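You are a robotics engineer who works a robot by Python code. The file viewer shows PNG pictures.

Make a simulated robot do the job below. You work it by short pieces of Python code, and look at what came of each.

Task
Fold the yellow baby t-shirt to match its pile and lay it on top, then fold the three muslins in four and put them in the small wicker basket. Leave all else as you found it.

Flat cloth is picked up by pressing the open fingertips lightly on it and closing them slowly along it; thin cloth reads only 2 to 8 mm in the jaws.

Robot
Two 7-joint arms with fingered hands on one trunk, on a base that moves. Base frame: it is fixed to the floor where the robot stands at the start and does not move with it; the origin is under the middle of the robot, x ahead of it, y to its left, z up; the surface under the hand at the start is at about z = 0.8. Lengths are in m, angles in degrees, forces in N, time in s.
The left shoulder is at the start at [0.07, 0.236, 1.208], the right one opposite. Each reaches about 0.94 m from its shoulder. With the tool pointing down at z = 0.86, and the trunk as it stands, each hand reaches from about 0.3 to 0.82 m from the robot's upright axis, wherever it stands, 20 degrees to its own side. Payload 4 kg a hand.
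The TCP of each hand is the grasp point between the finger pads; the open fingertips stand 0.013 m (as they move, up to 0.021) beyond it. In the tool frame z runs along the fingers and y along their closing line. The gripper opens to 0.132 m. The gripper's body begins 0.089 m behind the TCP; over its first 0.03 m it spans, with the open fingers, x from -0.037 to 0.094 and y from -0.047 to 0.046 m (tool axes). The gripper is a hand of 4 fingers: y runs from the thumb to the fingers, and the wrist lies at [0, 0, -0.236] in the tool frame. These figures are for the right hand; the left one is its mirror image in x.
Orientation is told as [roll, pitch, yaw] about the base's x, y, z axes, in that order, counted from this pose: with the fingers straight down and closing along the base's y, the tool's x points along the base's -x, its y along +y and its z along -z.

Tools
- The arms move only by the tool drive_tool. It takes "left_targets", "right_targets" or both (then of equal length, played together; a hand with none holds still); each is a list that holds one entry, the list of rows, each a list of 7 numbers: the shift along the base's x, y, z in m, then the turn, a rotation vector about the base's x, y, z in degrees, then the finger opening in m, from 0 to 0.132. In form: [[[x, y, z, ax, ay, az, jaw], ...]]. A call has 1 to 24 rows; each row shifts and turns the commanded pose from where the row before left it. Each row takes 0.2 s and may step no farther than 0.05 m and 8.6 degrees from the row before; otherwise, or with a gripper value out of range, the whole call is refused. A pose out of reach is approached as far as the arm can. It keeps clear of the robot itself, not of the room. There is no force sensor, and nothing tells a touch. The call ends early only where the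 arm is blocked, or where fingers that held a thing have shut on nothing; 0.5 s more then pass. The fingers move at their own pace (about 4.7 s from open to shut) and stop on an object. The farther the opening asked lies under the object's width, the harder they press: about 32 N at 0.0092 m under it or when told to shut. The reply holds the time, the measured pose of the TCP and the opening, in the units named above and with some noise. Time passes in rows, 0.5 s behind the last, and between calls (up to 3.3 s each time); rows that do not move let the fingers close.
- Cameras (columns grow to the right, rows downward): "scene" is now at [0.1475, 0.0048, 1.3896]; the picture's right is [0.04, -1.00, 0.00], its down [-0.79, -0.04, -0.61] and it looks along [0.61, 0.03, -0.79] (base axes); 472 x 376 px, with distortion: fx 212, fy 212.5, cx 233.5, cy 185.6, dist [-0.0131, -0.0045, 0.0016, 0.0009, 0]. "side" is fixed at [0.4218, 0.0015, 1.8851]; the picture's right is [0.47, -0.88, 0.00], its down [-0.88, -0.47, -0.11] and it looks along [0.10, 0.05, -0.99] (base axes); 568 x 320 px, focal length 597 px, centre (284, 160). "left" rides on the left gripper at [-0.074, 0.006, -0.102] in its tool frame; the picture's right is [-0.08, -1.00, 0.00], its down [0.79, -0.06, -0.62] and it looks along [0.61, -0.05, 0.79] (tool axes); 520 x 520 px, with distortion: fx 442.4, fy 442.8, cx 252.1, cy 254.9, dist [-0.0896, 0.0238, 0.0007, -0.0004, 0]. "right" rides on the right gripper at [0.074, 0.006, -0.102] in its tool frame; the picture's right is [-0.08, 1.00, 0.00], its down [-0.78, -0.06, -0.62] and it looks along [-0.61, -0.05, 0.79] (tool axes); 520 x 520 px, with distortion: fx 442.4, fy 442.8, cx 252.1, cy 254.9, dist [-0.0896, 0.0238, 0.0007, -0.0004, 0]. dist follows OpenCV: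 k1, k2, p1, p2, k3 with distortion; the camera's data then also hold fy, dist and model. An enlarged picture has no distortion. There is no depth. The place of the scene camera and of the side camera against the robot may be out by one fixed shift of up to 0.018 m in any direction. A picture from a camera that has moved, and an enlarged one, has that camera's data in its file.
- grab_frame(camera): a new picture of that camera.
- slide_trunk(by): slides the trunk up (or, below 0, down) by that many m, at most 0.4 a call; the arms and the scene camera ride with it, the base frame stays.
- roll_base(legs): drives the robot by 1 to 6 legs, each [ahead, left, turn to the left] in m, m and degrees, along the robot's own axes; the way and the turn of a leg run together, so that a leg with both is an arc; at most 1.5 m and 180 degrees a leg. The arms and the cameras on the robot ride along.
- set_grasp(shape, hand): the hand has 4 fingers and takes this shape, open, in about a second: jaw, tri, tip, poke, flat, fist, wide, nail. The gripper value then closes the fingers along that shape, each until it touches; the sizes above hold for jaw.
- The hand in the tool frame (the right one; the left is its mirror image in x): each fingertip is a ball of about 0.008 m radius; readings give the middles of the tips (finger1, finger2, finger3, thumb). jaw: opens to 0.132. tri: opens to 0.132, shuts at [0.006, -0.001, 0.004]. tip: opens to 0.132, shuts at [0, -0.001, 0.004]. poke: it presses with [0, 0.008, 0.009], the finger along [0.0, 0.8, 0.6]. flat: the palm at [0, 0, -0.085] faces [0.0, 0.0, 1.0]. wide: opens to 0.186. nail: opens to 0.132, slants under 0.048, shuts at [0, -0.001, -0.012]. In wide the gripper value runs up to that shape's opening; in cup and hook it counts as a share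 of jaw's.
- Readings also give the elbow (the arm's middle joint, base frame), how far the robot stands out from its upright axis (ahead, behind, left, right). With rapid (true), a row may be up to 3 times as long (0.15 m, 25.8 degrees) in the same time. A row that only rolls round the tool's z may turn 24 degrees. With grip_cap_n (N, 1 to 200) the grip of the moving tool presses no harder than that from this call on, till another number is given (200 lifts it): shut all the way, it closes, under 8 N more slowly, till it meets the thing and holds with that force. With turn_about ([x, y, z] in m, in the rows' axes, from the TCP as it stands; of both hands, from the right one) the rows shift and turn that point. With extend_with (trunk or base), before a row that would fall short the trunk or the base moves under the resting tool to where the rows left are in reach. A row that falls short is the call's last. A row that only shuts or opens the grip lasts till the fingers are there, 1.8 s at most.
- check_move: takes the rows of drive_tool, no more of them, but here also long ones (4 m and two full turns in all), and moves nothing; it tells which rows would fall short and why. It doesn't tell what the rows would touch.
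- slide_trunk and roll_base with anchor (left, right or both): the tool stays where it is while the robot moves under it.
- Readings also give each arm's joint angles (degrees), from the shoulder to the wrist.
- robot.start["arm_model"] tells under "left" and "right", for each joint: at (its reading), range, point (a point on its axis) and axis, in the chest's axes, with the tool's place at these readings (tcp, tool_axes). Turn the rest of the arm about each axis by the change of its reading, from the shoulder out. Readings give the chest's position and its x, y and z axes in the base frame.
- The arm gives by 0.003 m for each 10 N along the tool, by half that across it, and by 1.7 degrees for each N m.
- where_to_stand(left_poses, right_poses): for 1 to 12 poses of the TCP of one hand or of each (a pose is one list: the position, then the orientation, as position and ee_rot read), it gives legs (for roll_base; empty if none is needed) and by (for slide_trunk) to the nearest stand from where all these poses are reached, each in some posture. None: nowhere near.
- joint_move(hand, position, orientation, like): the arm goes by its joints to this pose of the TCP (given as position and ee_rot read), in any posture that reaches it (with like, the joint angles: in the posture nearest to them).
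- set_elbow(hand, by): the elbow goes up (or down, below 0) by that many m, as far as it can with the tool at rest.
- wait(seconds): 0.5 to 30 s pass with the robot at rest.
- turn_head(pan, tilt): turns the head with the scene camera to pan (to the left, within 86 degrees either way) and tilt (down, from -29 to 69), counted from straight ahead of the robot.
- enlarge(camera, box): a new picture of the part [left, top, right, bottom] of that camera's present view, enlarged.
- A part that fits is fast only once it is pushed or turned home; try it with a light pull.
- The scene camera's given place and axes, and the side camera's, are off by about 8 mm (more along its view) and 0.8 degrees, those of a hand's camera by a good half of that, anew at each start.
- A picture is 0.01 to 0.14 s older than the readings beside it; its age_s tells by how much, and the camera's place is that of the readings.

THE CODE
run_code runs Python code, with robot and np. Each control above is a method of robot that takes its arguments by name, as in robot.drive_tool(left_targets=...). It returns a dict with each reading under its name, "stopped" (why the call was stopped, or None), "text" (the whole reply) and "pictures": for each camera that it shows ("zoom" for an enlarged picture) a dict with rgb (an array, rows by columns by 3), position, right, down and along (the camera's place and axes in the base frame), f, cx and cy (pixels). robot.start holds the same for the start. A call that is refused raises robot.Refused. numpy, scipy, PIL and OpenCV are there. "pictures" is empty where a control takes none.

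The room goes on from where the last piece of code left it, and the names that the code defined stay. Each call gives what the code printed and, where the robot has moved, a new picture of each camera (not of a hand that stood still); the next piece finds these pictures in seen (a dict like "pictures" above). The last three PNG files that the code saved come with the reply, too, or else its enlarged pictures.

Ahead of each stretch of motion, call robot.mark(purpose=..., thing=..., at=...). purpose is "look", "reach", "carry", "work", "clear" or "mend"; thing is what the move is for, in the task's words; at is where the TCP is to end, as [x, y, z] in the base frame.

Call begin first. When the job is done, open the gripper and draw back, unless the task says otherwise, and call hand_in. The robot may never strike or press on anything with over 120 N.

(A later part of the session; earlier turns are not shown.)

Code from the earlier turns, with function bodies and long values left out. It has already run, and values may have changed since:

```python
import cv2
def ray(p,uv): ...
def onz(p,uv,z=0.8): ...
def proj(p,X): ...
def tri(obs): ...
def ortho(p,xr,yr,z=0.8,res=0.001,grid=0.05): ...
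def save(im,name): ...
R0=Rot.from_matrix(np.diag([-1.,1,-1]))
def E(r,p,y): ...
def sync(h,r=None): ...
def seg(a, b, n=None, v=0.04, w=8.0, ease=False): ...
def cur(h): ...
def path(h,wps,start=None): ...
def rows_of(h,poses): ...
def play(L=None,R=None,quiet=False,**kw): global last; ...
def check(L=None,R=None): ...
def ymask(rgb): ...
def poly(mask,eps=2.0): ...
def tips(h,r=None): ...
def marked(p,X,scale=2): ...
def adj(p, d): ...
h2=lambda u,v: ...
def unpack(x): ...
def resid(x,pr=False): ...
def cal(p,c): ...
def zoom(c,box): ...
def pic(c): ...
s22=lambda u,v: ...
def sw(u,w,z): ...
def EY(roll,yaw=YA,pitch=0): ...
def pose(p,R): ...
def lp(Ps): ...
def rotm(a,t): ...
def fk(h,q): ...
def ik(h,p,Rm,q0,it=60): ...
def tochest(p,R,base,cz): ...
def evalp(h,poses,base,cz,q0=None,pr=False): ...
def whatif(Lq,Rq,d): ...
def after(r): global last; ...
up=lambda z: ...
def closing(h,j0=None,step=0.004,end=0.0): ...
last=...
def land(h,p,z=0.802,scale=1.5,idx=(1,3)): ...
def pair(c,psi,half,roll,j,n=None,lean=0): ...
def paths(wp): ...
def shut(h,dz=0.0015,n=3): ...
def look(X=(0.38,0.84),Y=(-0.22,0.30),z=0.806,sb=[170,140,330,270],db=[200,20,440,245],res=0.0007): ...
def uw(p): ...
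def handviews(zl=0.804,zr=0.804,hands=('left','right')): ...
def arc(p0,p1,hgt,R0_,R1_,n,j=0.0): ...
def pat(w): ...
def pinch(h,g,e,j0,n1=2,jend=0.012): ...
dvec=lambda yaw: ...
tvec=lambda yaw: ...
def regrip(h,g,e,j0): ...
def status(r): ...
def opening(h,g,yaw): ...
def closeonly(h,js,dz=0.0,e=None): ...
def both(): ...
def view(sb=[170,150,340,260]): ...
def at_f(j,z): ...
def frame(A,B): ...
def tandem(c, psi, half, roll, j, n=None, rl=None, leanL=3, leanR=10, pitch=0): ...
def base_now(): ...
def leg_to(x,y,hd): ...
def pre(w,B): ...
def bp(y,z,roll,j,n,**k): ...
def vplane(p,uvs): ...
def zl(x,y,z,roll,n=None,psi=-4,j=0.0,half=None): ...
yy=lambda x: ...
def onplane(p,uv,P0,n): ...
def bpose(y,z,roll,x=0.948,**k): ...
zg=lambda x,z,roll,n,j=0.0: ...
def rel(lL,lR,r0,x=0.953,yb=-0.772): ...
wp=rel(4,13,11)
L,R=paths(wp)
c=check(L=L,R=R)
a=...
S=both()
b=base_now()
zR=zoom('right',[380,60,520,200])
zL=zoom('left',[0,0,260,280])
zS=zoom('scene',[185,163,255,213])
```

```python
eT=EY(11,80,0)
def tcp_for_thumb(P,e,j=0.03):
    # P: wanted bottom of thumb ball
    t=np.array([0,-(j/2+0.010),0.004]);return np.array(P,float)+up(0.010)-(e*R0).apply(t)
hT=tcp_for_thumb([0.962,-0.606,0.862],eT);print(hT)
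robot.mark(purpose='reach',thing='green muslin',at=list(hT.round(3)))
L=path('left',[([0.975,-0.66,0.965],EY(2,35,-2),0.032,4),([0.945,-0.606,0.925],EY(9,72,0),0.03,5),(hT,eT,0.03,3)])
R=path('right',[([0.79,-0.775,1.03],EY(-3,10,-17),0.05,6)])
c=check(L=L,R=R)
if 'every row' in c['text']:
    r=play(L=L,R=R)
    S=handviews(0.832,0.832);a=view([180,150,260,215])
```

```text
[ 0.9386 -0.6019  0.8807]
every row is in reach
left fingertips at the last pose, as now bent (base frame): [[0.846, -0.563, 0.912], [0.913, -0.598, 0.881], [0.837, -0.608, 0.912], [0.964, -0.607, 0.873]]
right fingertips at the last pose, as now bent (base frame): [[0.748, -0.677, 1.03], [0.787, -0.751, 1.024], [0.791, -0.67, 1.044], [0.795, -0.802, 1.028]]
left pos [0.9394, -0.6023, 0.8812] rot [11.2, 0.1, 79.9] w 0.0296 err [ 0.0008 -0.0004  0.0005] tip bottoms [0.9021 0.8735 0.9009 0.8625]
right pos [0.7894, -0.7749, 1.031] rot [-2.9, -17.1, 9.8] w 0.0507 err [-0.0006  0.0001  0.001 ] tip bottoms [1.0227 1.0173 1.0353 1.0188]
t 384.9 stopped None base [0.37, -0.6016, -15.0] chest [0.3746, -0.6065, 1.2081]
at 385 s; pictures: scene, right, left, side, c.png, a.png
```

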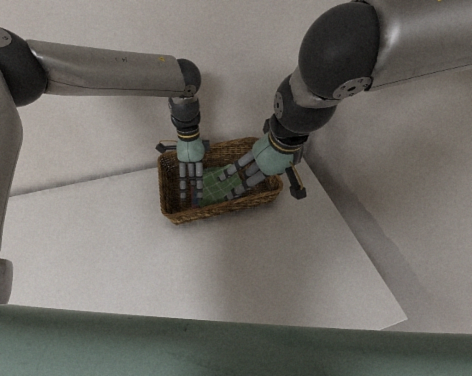

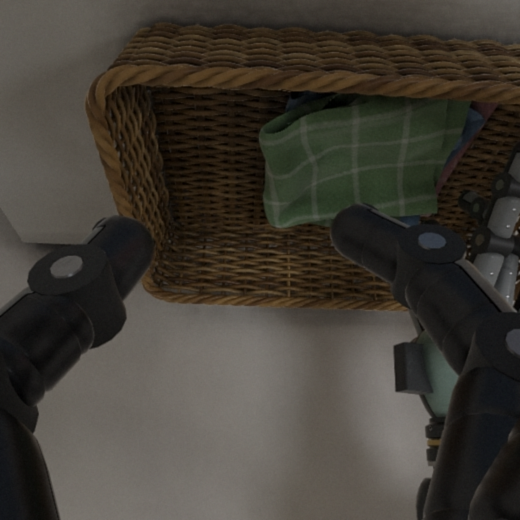

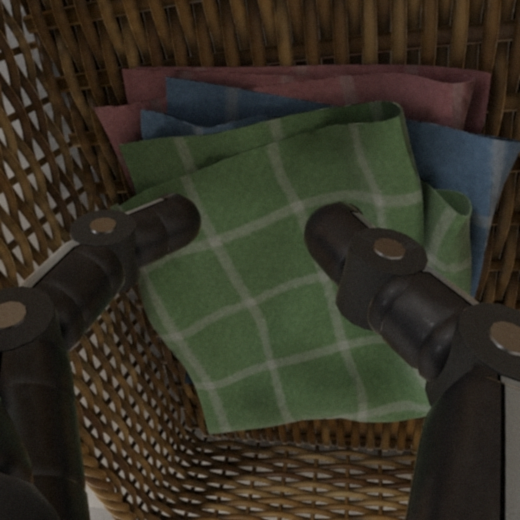

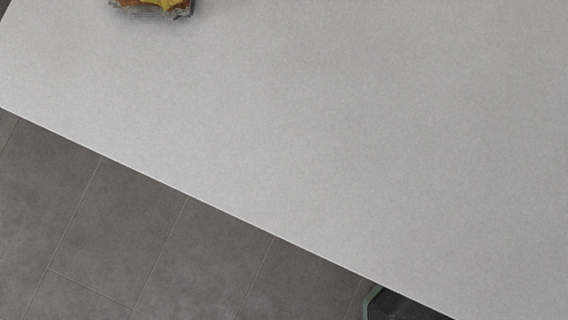

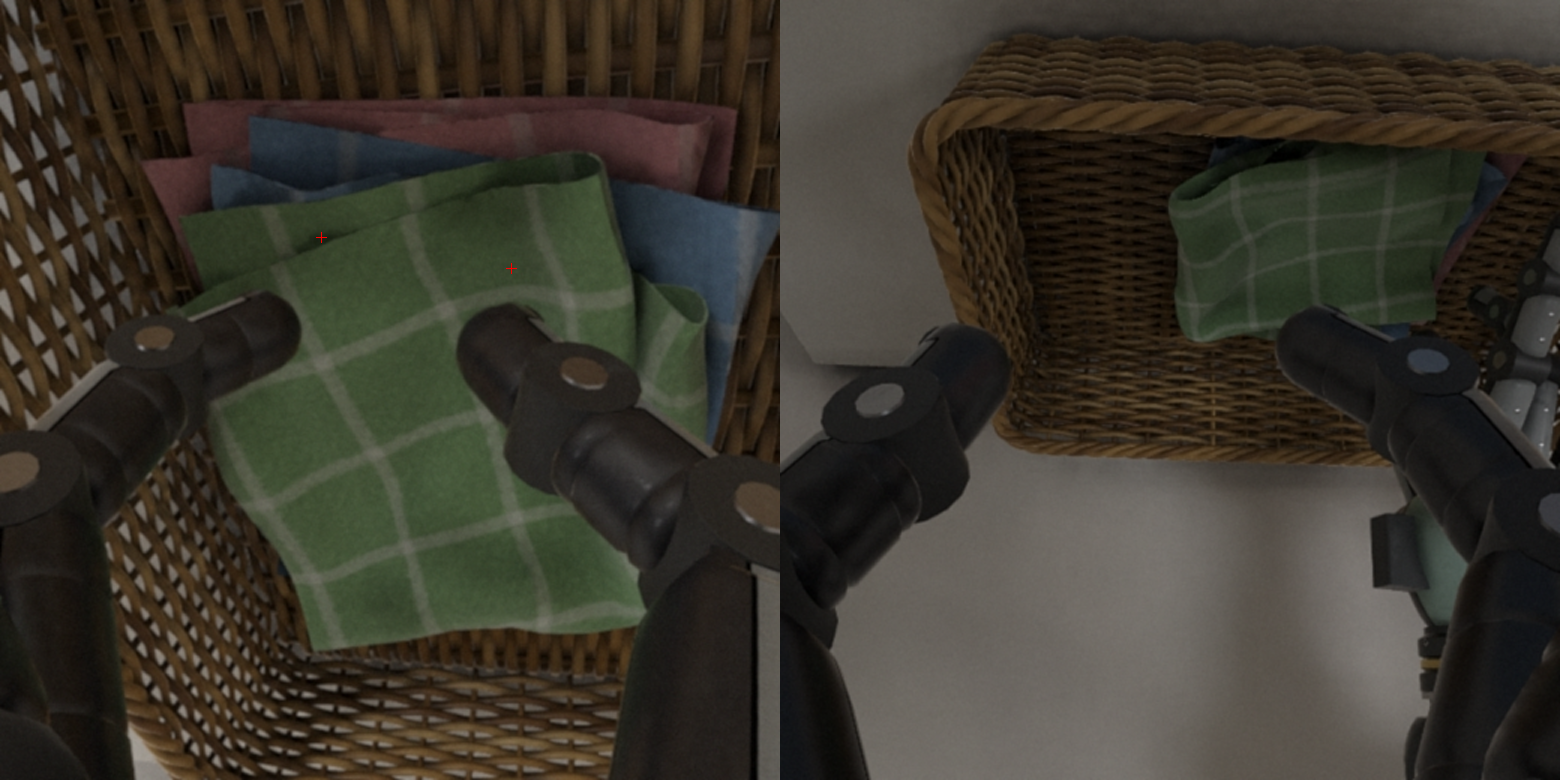

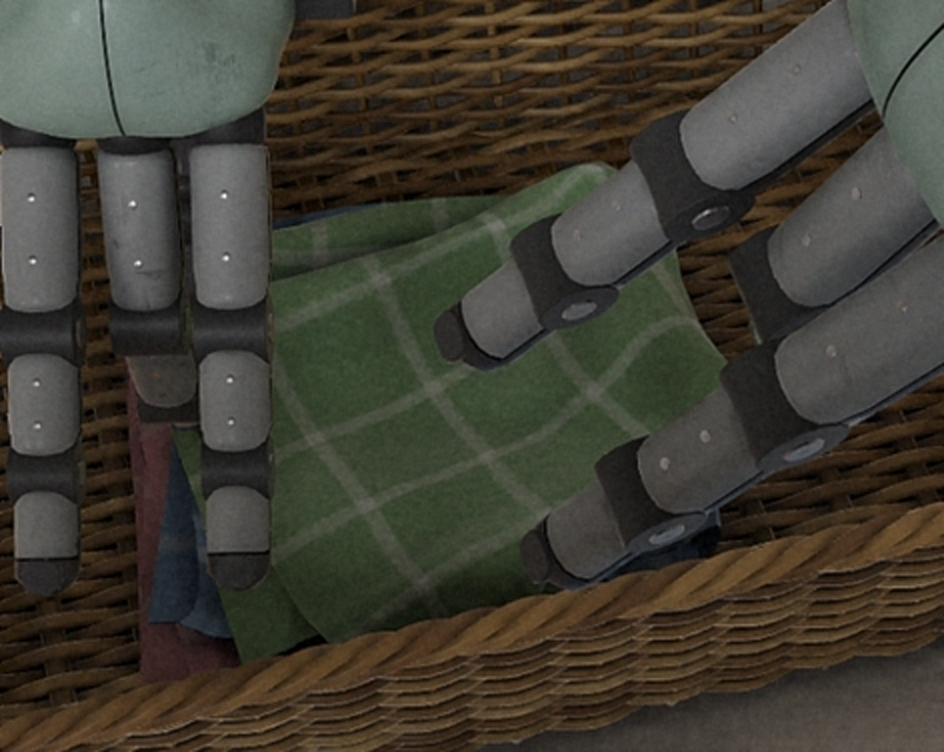

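```python
for nm,(ua,ub) in dict(a=((300,207),(318,440)),b=((213,243),(365,510)),c=((250,303),(490,457)),d=((271,365),(594,392)),innerNL=((121,144),(243,662)),blueNL=((167,78),(148,622))).items():
    X,e=tri([(S['left'],ua),(a,h2(*ub))]);print(nm,X.round(3),np.round(e,4))
for nm,(ua,ub) in dict(a=((300,207),(400,168)),b=((213,243),(404,141)),FL=((400,103),(437,212)),s=((379,200),(400,199)),blueFL=((518,143),(420,218))).items():
    X,e=tri([(S['left'],ua),(S['right'],ub)]);print('LR',nm,X.round(3),np.round(e,4))
save(ortho(S['left'],(0.82,1.06),(-0.80,-0.54),z=0.832,res=0.0004,grid=0.02),'b.png')
```

```text
a [ 0.945 -0.629  0.815] [0.0007 0.0007]
b [ 0.908 -0.64   0.828] [0. 0.]
c [ 0.921 -0.678  0.825] [0.0008 0.0008]
d [ 0.93  -0.711  0.835] [0.0008 0.0008]
innerNL [ 0.87  -0.598  0.817] [0.001 0.001]
blueNL [ 0.894 -0.574  0.811] [0.0004 0.0004]
LR a [ 0.948 -0.629  0.819] [0.0035 0.0035]
LR b [ 0.91  -0.642  0.829] [0.003 0.003]
LR FL [ 0.984 -0.582  0.834] [0.0044 0.0044]
LR s [ 0.979 -0.62   0.827] [0.0029 0.0029]
LR blueFL [ 1.017 -0.591  0.824] [0.006 0.006]
at 385 s; pictures: b.png
```

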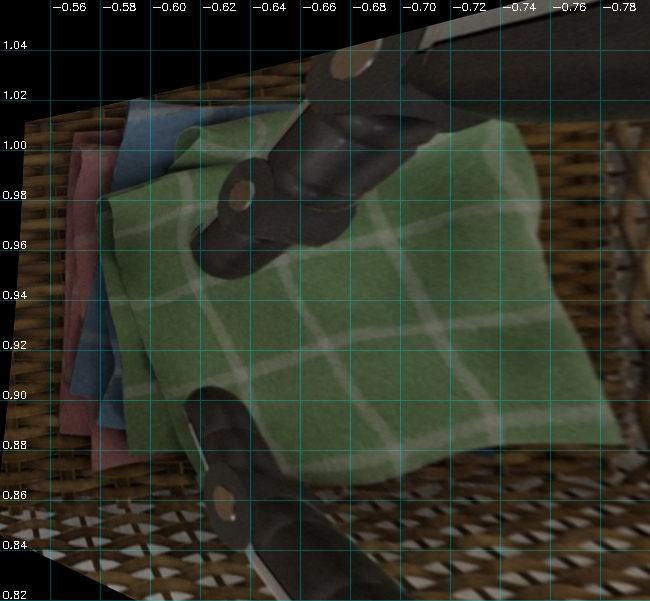

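```python
P0=np.array([0.966,-0.607,0.8165]);dv=np.array([0.028,-0.009,0.0005])
robot.mark(purpose='work',thing='green muslin',at=list(tcp_for_thumb(P0+dv,eT).round(3)))
L=path('left',[(tcp_for_thumb(P0+up(0.010),eT),eT,0.03,2),(tcp_for_thumb(P0,eT),eT,0.03,2),(tcp_for_thumb(P0+0.6*dv,eT),eT,0.03,3)])
r=play(L=L)
S=both()
```

```text
left pos [0.9595, -0.6093, 0.836] rot [11.3, 0.0, 79.9] w 0.0292 err [ 0.0001 -0.001   0.0005] tip bottoms [0.8571 0.8283 0.8558 0.8179]
right pos [0.7895, -0.775, 1.0309] rot [-2.9, -17.1, 9.8] w 0.0507 err [-0.0005  0.      0.0009] tip bottoms [1.0226 1.0172 1.0352 1.0187]
t 386.7 stopped None base [0.37, -0.6016, -15.0] chest [0.3747, -0.6067, 1.2081]
at 387 s; pictures: scene, left, side, c.png
```

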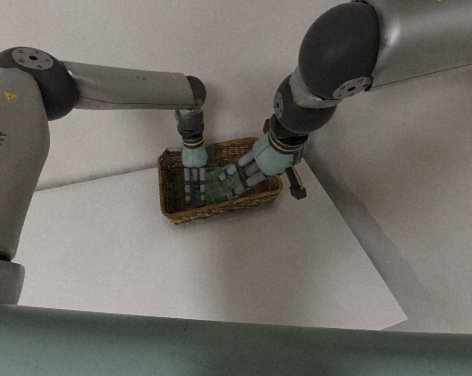

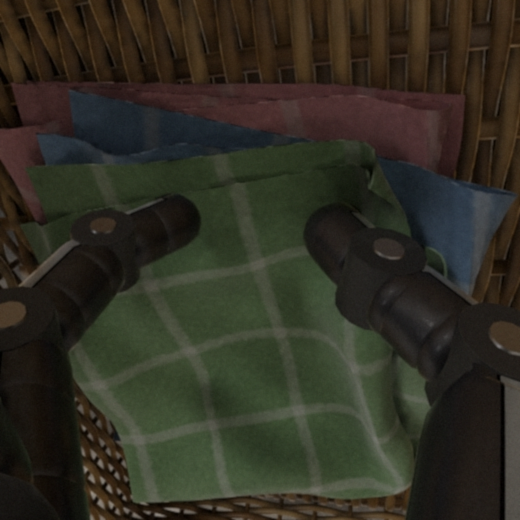

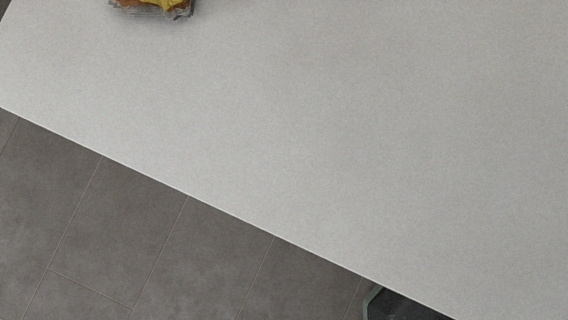

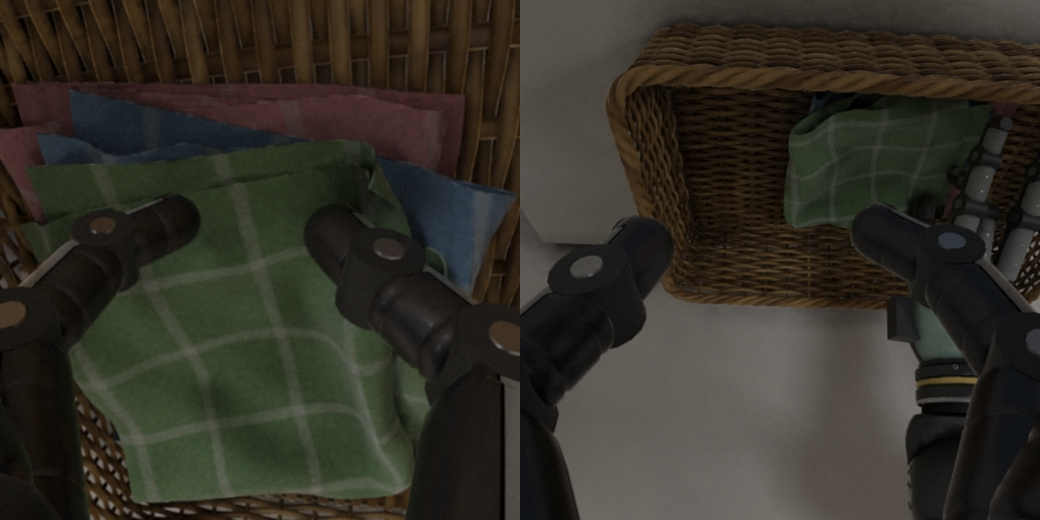

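```python
save(ortho(S['left'],(0.82,1.06),(-0.80,-0.54),z=0.822,res=0.0004,grid=0.02),'b.png')
for nm,uv,z in[('a',(258,265),0.818),('b',(150,285),0.828),('innerNL',(30,168),0.817),('blueNL',(71,90),0.811),('blueFL',(513,194),0.824),('pinkFL',(465,95),0.808),('lowFL',(445,258),0.83)]:print(nm,onz(S['left'],uv,z).round(3))
zL=zoom('left',[300,110,520,330]);save(np.clip(255*(zL['rgb']/255.)**0.7,0,255).astype(np.uint8),'a.png')
```

```text
a [ 0.956 -0.63   0.818]
b [ 0.92  -0.633  0.828]
innerNL [ 0.88  -0.594  0.817]
blueNL [ 0.901 -0.571  0.811]
blueFL [ 1.028 -0.598  0.824]
pinkFL [ 1.016 -0.577  0.808]
lowFL [ 1.013 -0.615  0.83 ]
at 387 s; pictures: b.png, a.png
```

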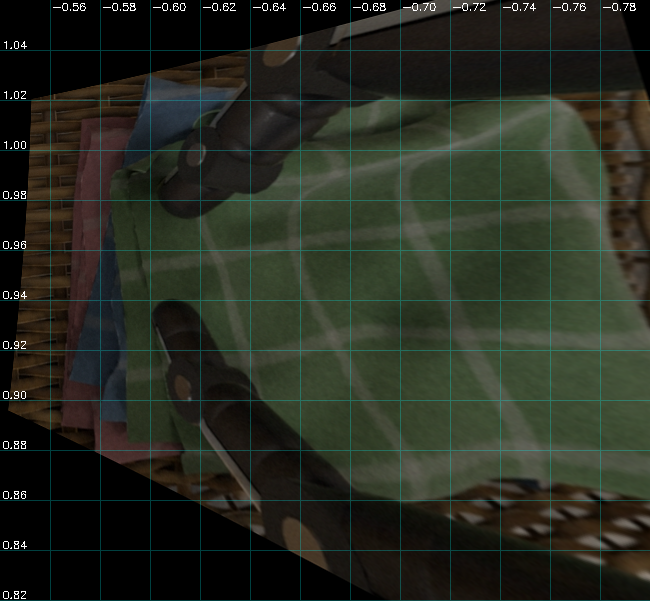

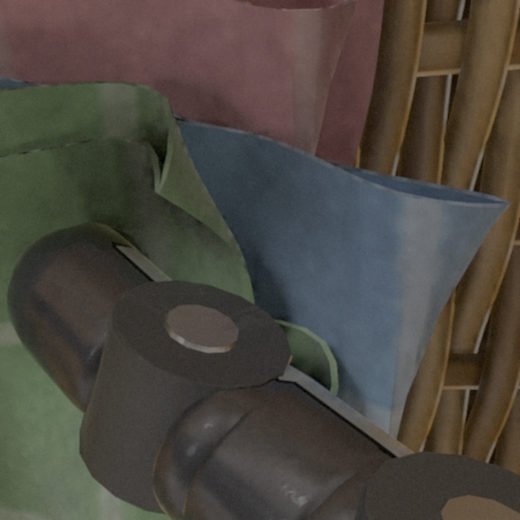

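```python
P1=P0+0.6*dv
robot.mark(purpose='work',thing='green muslin',at=list(tcp_for_thumb(P1+np.array([0.016,-0.010,0.004]),eT).round(3)))
L=path('left',[(tcp_for_thumb(P1+np.array([0.001,0,0.003]),eT),eT,0.03,1),(tcp_for_thumb(P1+np.array([0.016,-0.010,0.004]),eT),eT,0.03,3),(tcp_for_thumb(P1+np.array([0.014,-0.008,0.02]),eT),eT,0.03,1),(tcp_for_thumb(P1+np.array([-0.005,0.0,0.06]),eT),eT,0.036,2)])
r=play(L=L)
S=both();a=view([180,150,260,215])
save(ortho(S['left'],(0.82,1.06),(-0.80,-0.54),z=0.828,res=0.0004,grid=0.02),'b.png')
```

```text
left pos [0.9537, -0.6087, 0.8956] rot [11.2, 0.0, 79.9] w 0.035 err [-0.0007 -0.0004  0.0001] tip bottoms [0.9186 0.8877 0.9153 0.8765]
right pos [0.7891, -0.7748, 1.0305] rot [-2.9, -17.1, 9.8] w 0.0507 err [-0.0009  0.0002  0.0005] tip bottoms [1.0222 1.0168 1.0348 1.0183]
t 388.6 stopped None base [0.37, -0.6016, -15.0] chest [0.3741, -0.6066, 1.2087]
at 389 s; pictures: scene, left, side, c.png, a.png, b.png
```

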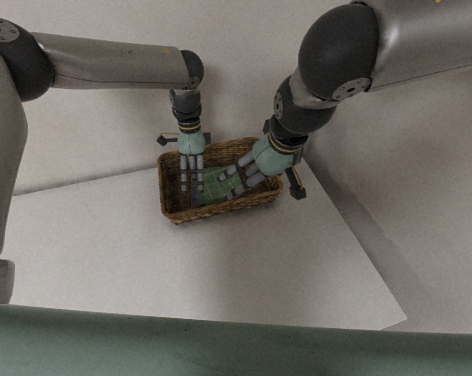

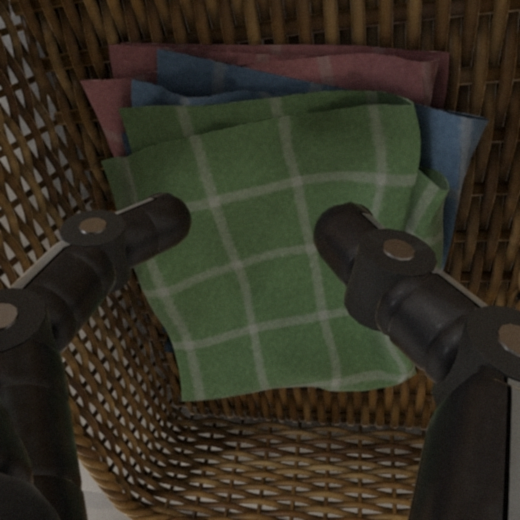

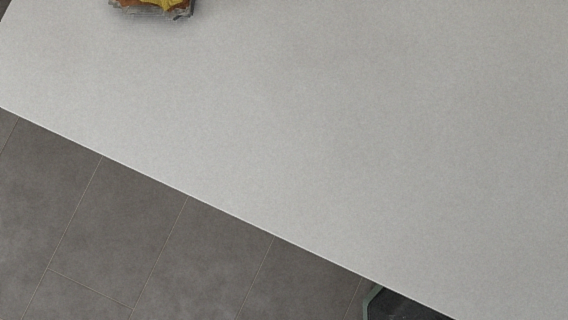

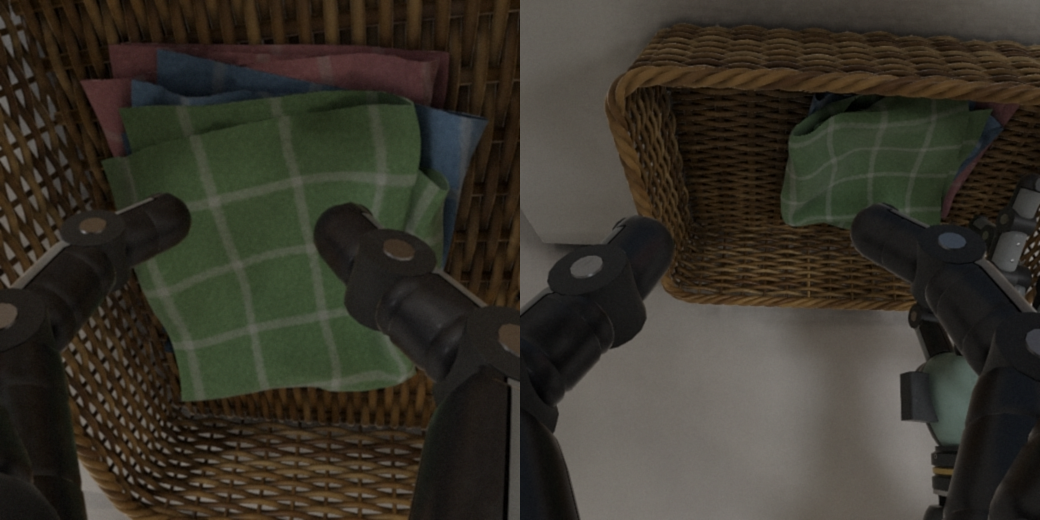

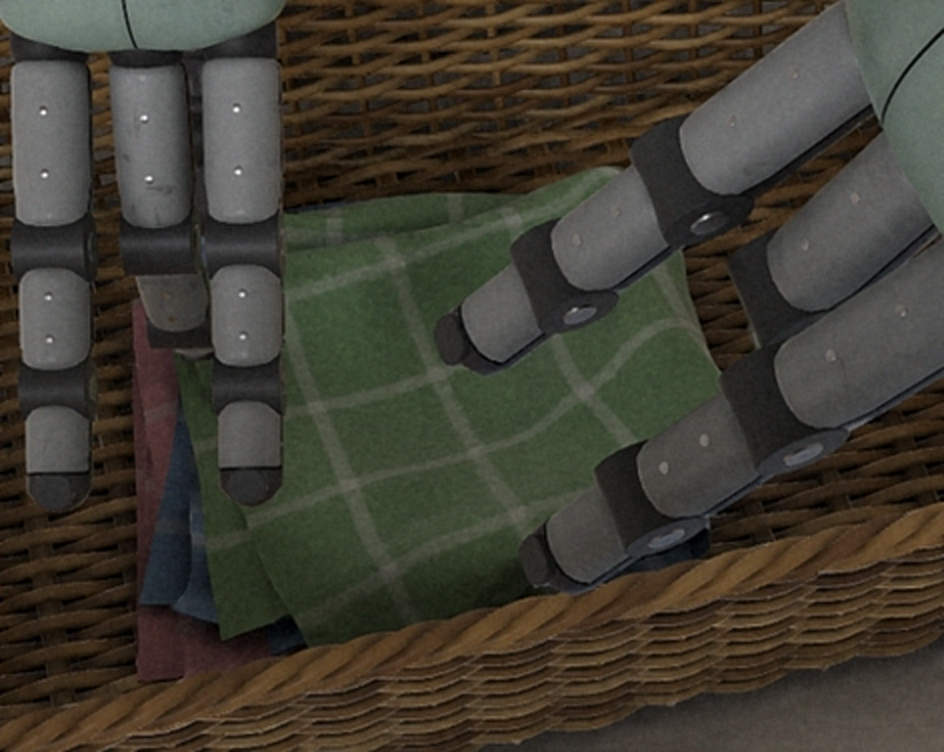

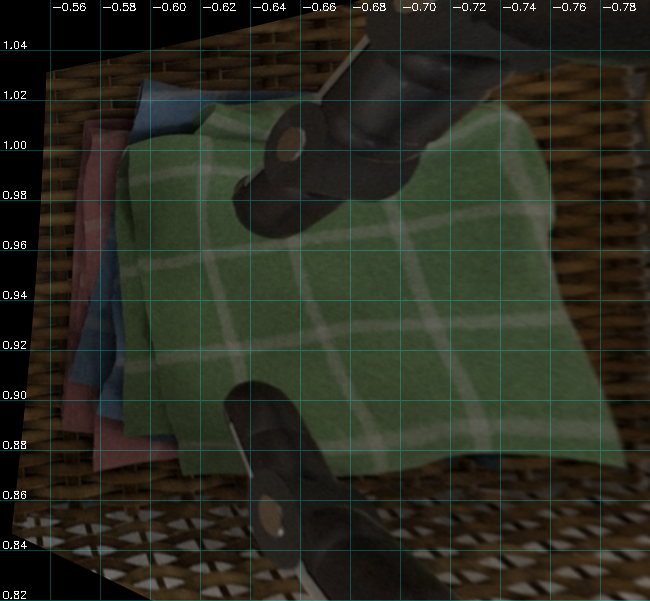

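```python
robot.mark(purpose='clear',thing='green muslin',at=[0.82,-0.46,1.04])
L=path('left',[([0.94,-0.595,0.965],EY(5,76,-2),0.05,3),([0.82,-0.46,1.04],EY(-4,60,0),0.10,7)])
R=path('right',[([0.775,-0.775,1.05],EY(-3,10,-15),0.10,10)])
c=check(L=L,R=R)
if 'every row' in c['text']:
    r=play(L=L,R=R)
    S=both();a=view([150,125,300,240])
    zD=zoom('side',[85,0,225,60]);save(zD['rgb'],'b.png')
```

```text
every row is in reach
left fingertips at the last pose, as now bent (base frame): [[0.744, -0.39, 1.044], [0.798, -0.448, 1.033], [0.723, -0.431, 1.042], [0.844, -0.474, 1.038]]
right fingertips at the last pose, as now bent (base frame): [[0.733, -0.677, 1.051], [0.771, -0.743, 1.044], [0.777, -0.67, 1.063], [0.781, -0.81, 1.048]]
left pos [0.8197, -0.4604, 1.0403] rot [-3.8, 0.0, 60.0] w 0.1006 err [-0.0003 -0.0004  0.0003] tip bottoms [1.0369 1.0224 1.0345 1.0305]
right pos [0.7745, -0.7743, 1.0507] rot [-3.1, -15.1, 10.3] w 0.0979 err [-0.0005  0.0007  0.0007] tip bottoms [1.0429 1.0351 1.054  1.0397]
t 391.7 stopped None base [0.37, -0.6016, -15.0] chest [0.3735, -0.6057, 1.2091]
at 392 s; pictures: scene, right, left, side, c.png, a.png, b.png
```

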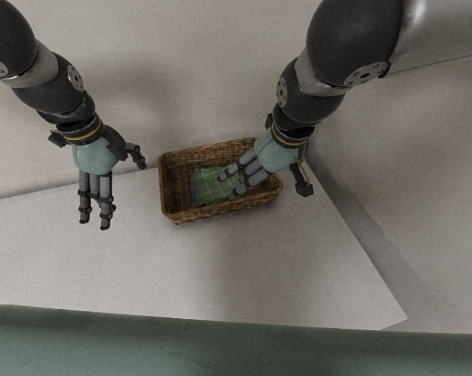

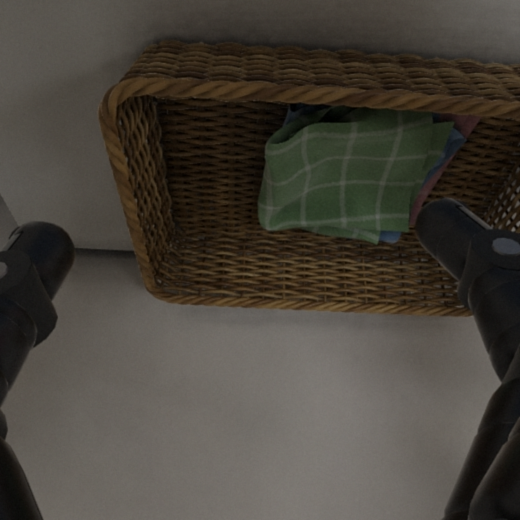

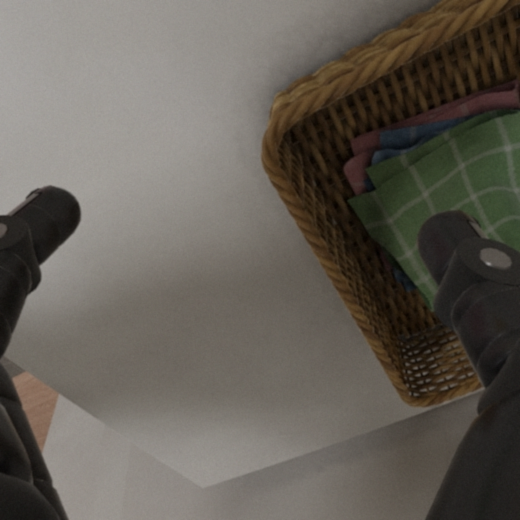

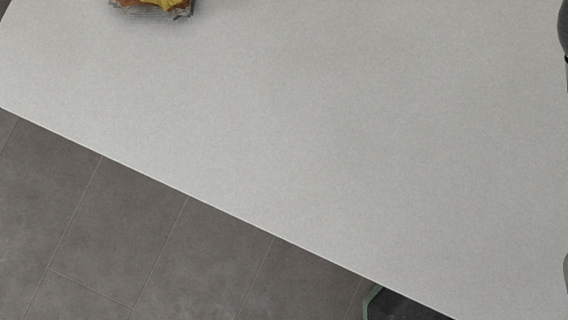

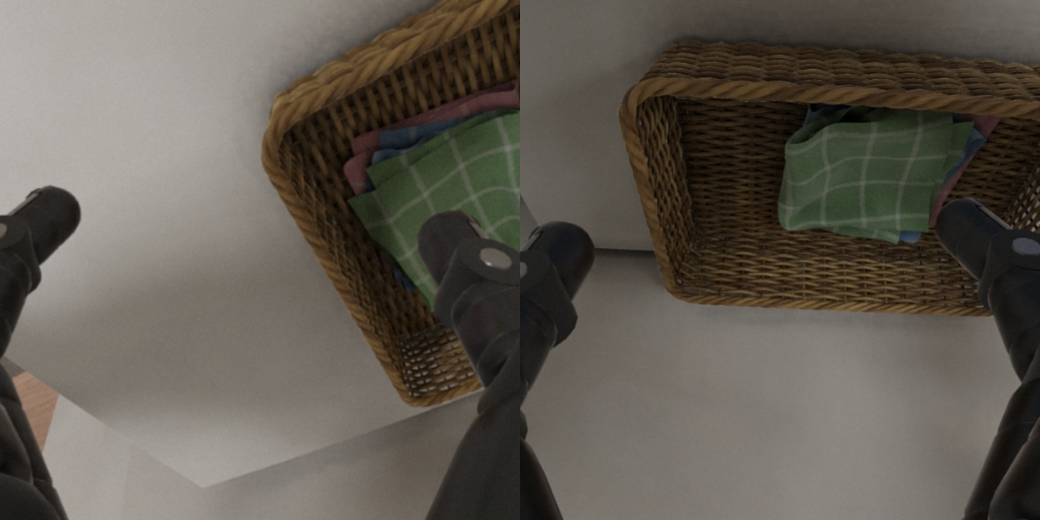

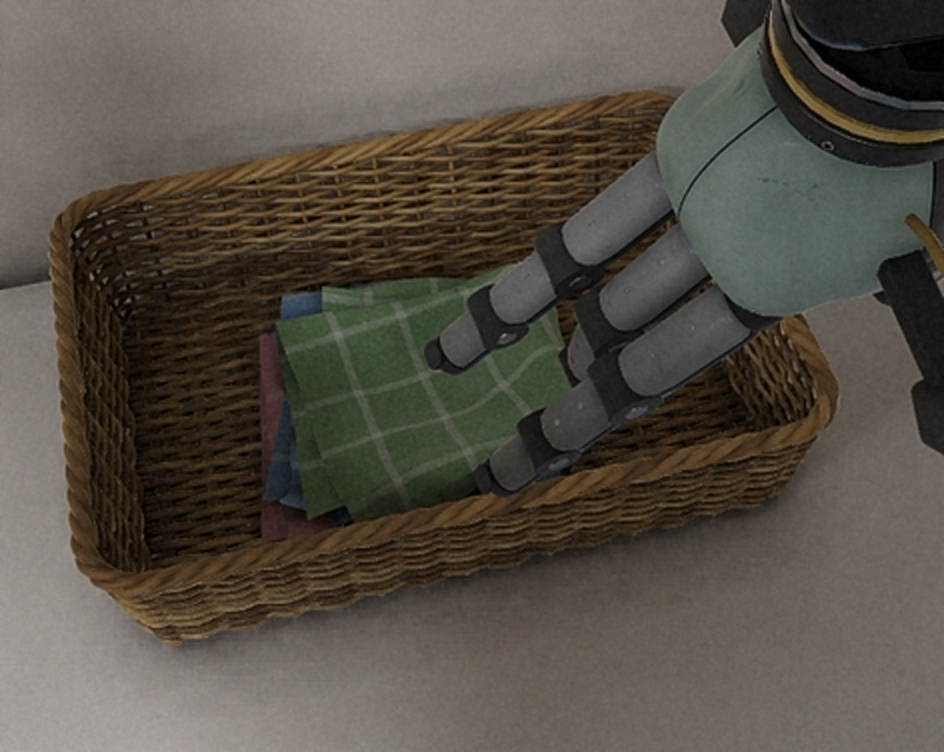

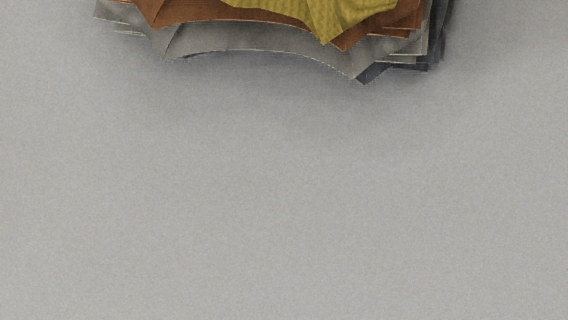

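```python
for nm,uv in dict(NL=(85,575),FL=(60,220),NR=(835,415)).items():print(nm,onz(a,h2(*uv),0.89).round(3))
s0=robot.start['pictures']['side']['rgb'];s1=pic('side')['rgb']
save(cv2.resize(np.vstack([s0[:60,70:240],s1[:60,70:240]]),None,fx=5,fy=5,interpolation=cv2.INTER_CUBIC),'a.png')
p0=cal(robot.start['pictures']['scene'],'scene')
save(np.hstack([ortho(p,(0.75,1.15),(-0.92,-0.44),z=0.89,res=0.001) for p in(p0,pic('scene'))]),'b.png')
```

```text
NL [ 0.823 -0.499  0.89 ]
FL [ 1.052 -0.487  0.89 ]
NR [ 0.838 -0.854  0.89 ]
at 392 s; pictures: a.png, b.png
```

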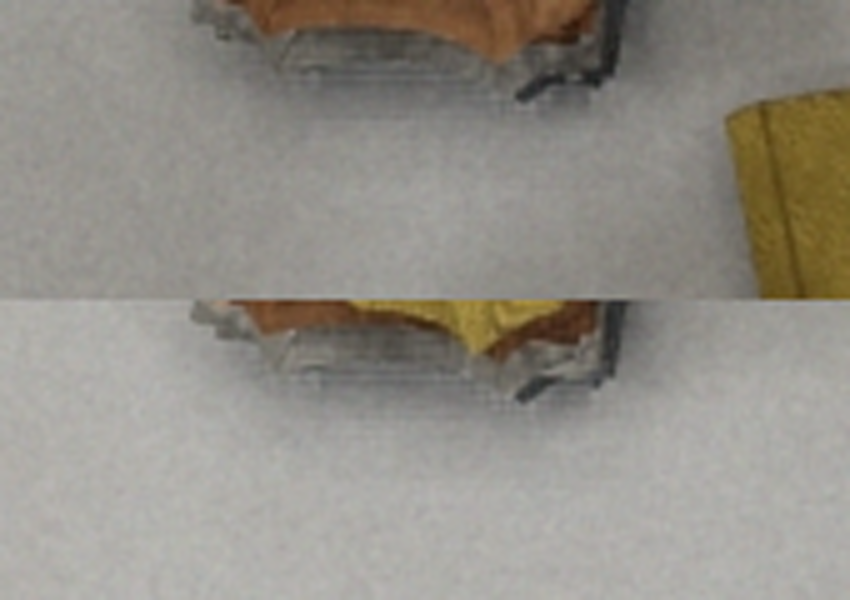

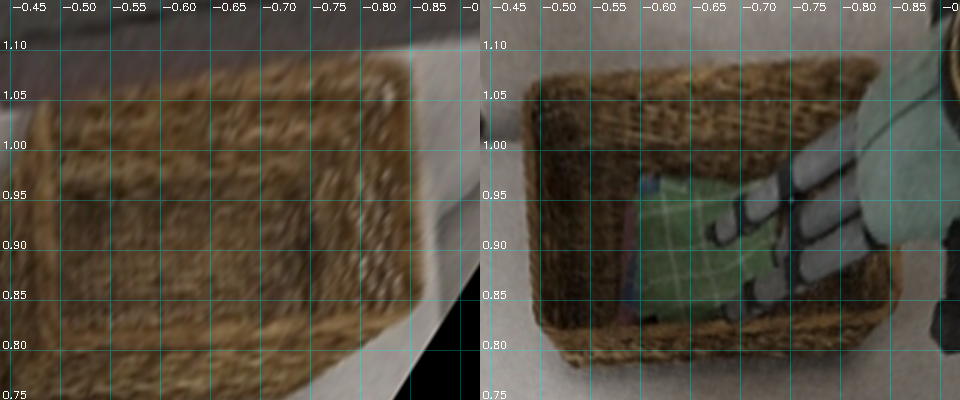

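Request:
hand_in()

```text
Handed in.
```

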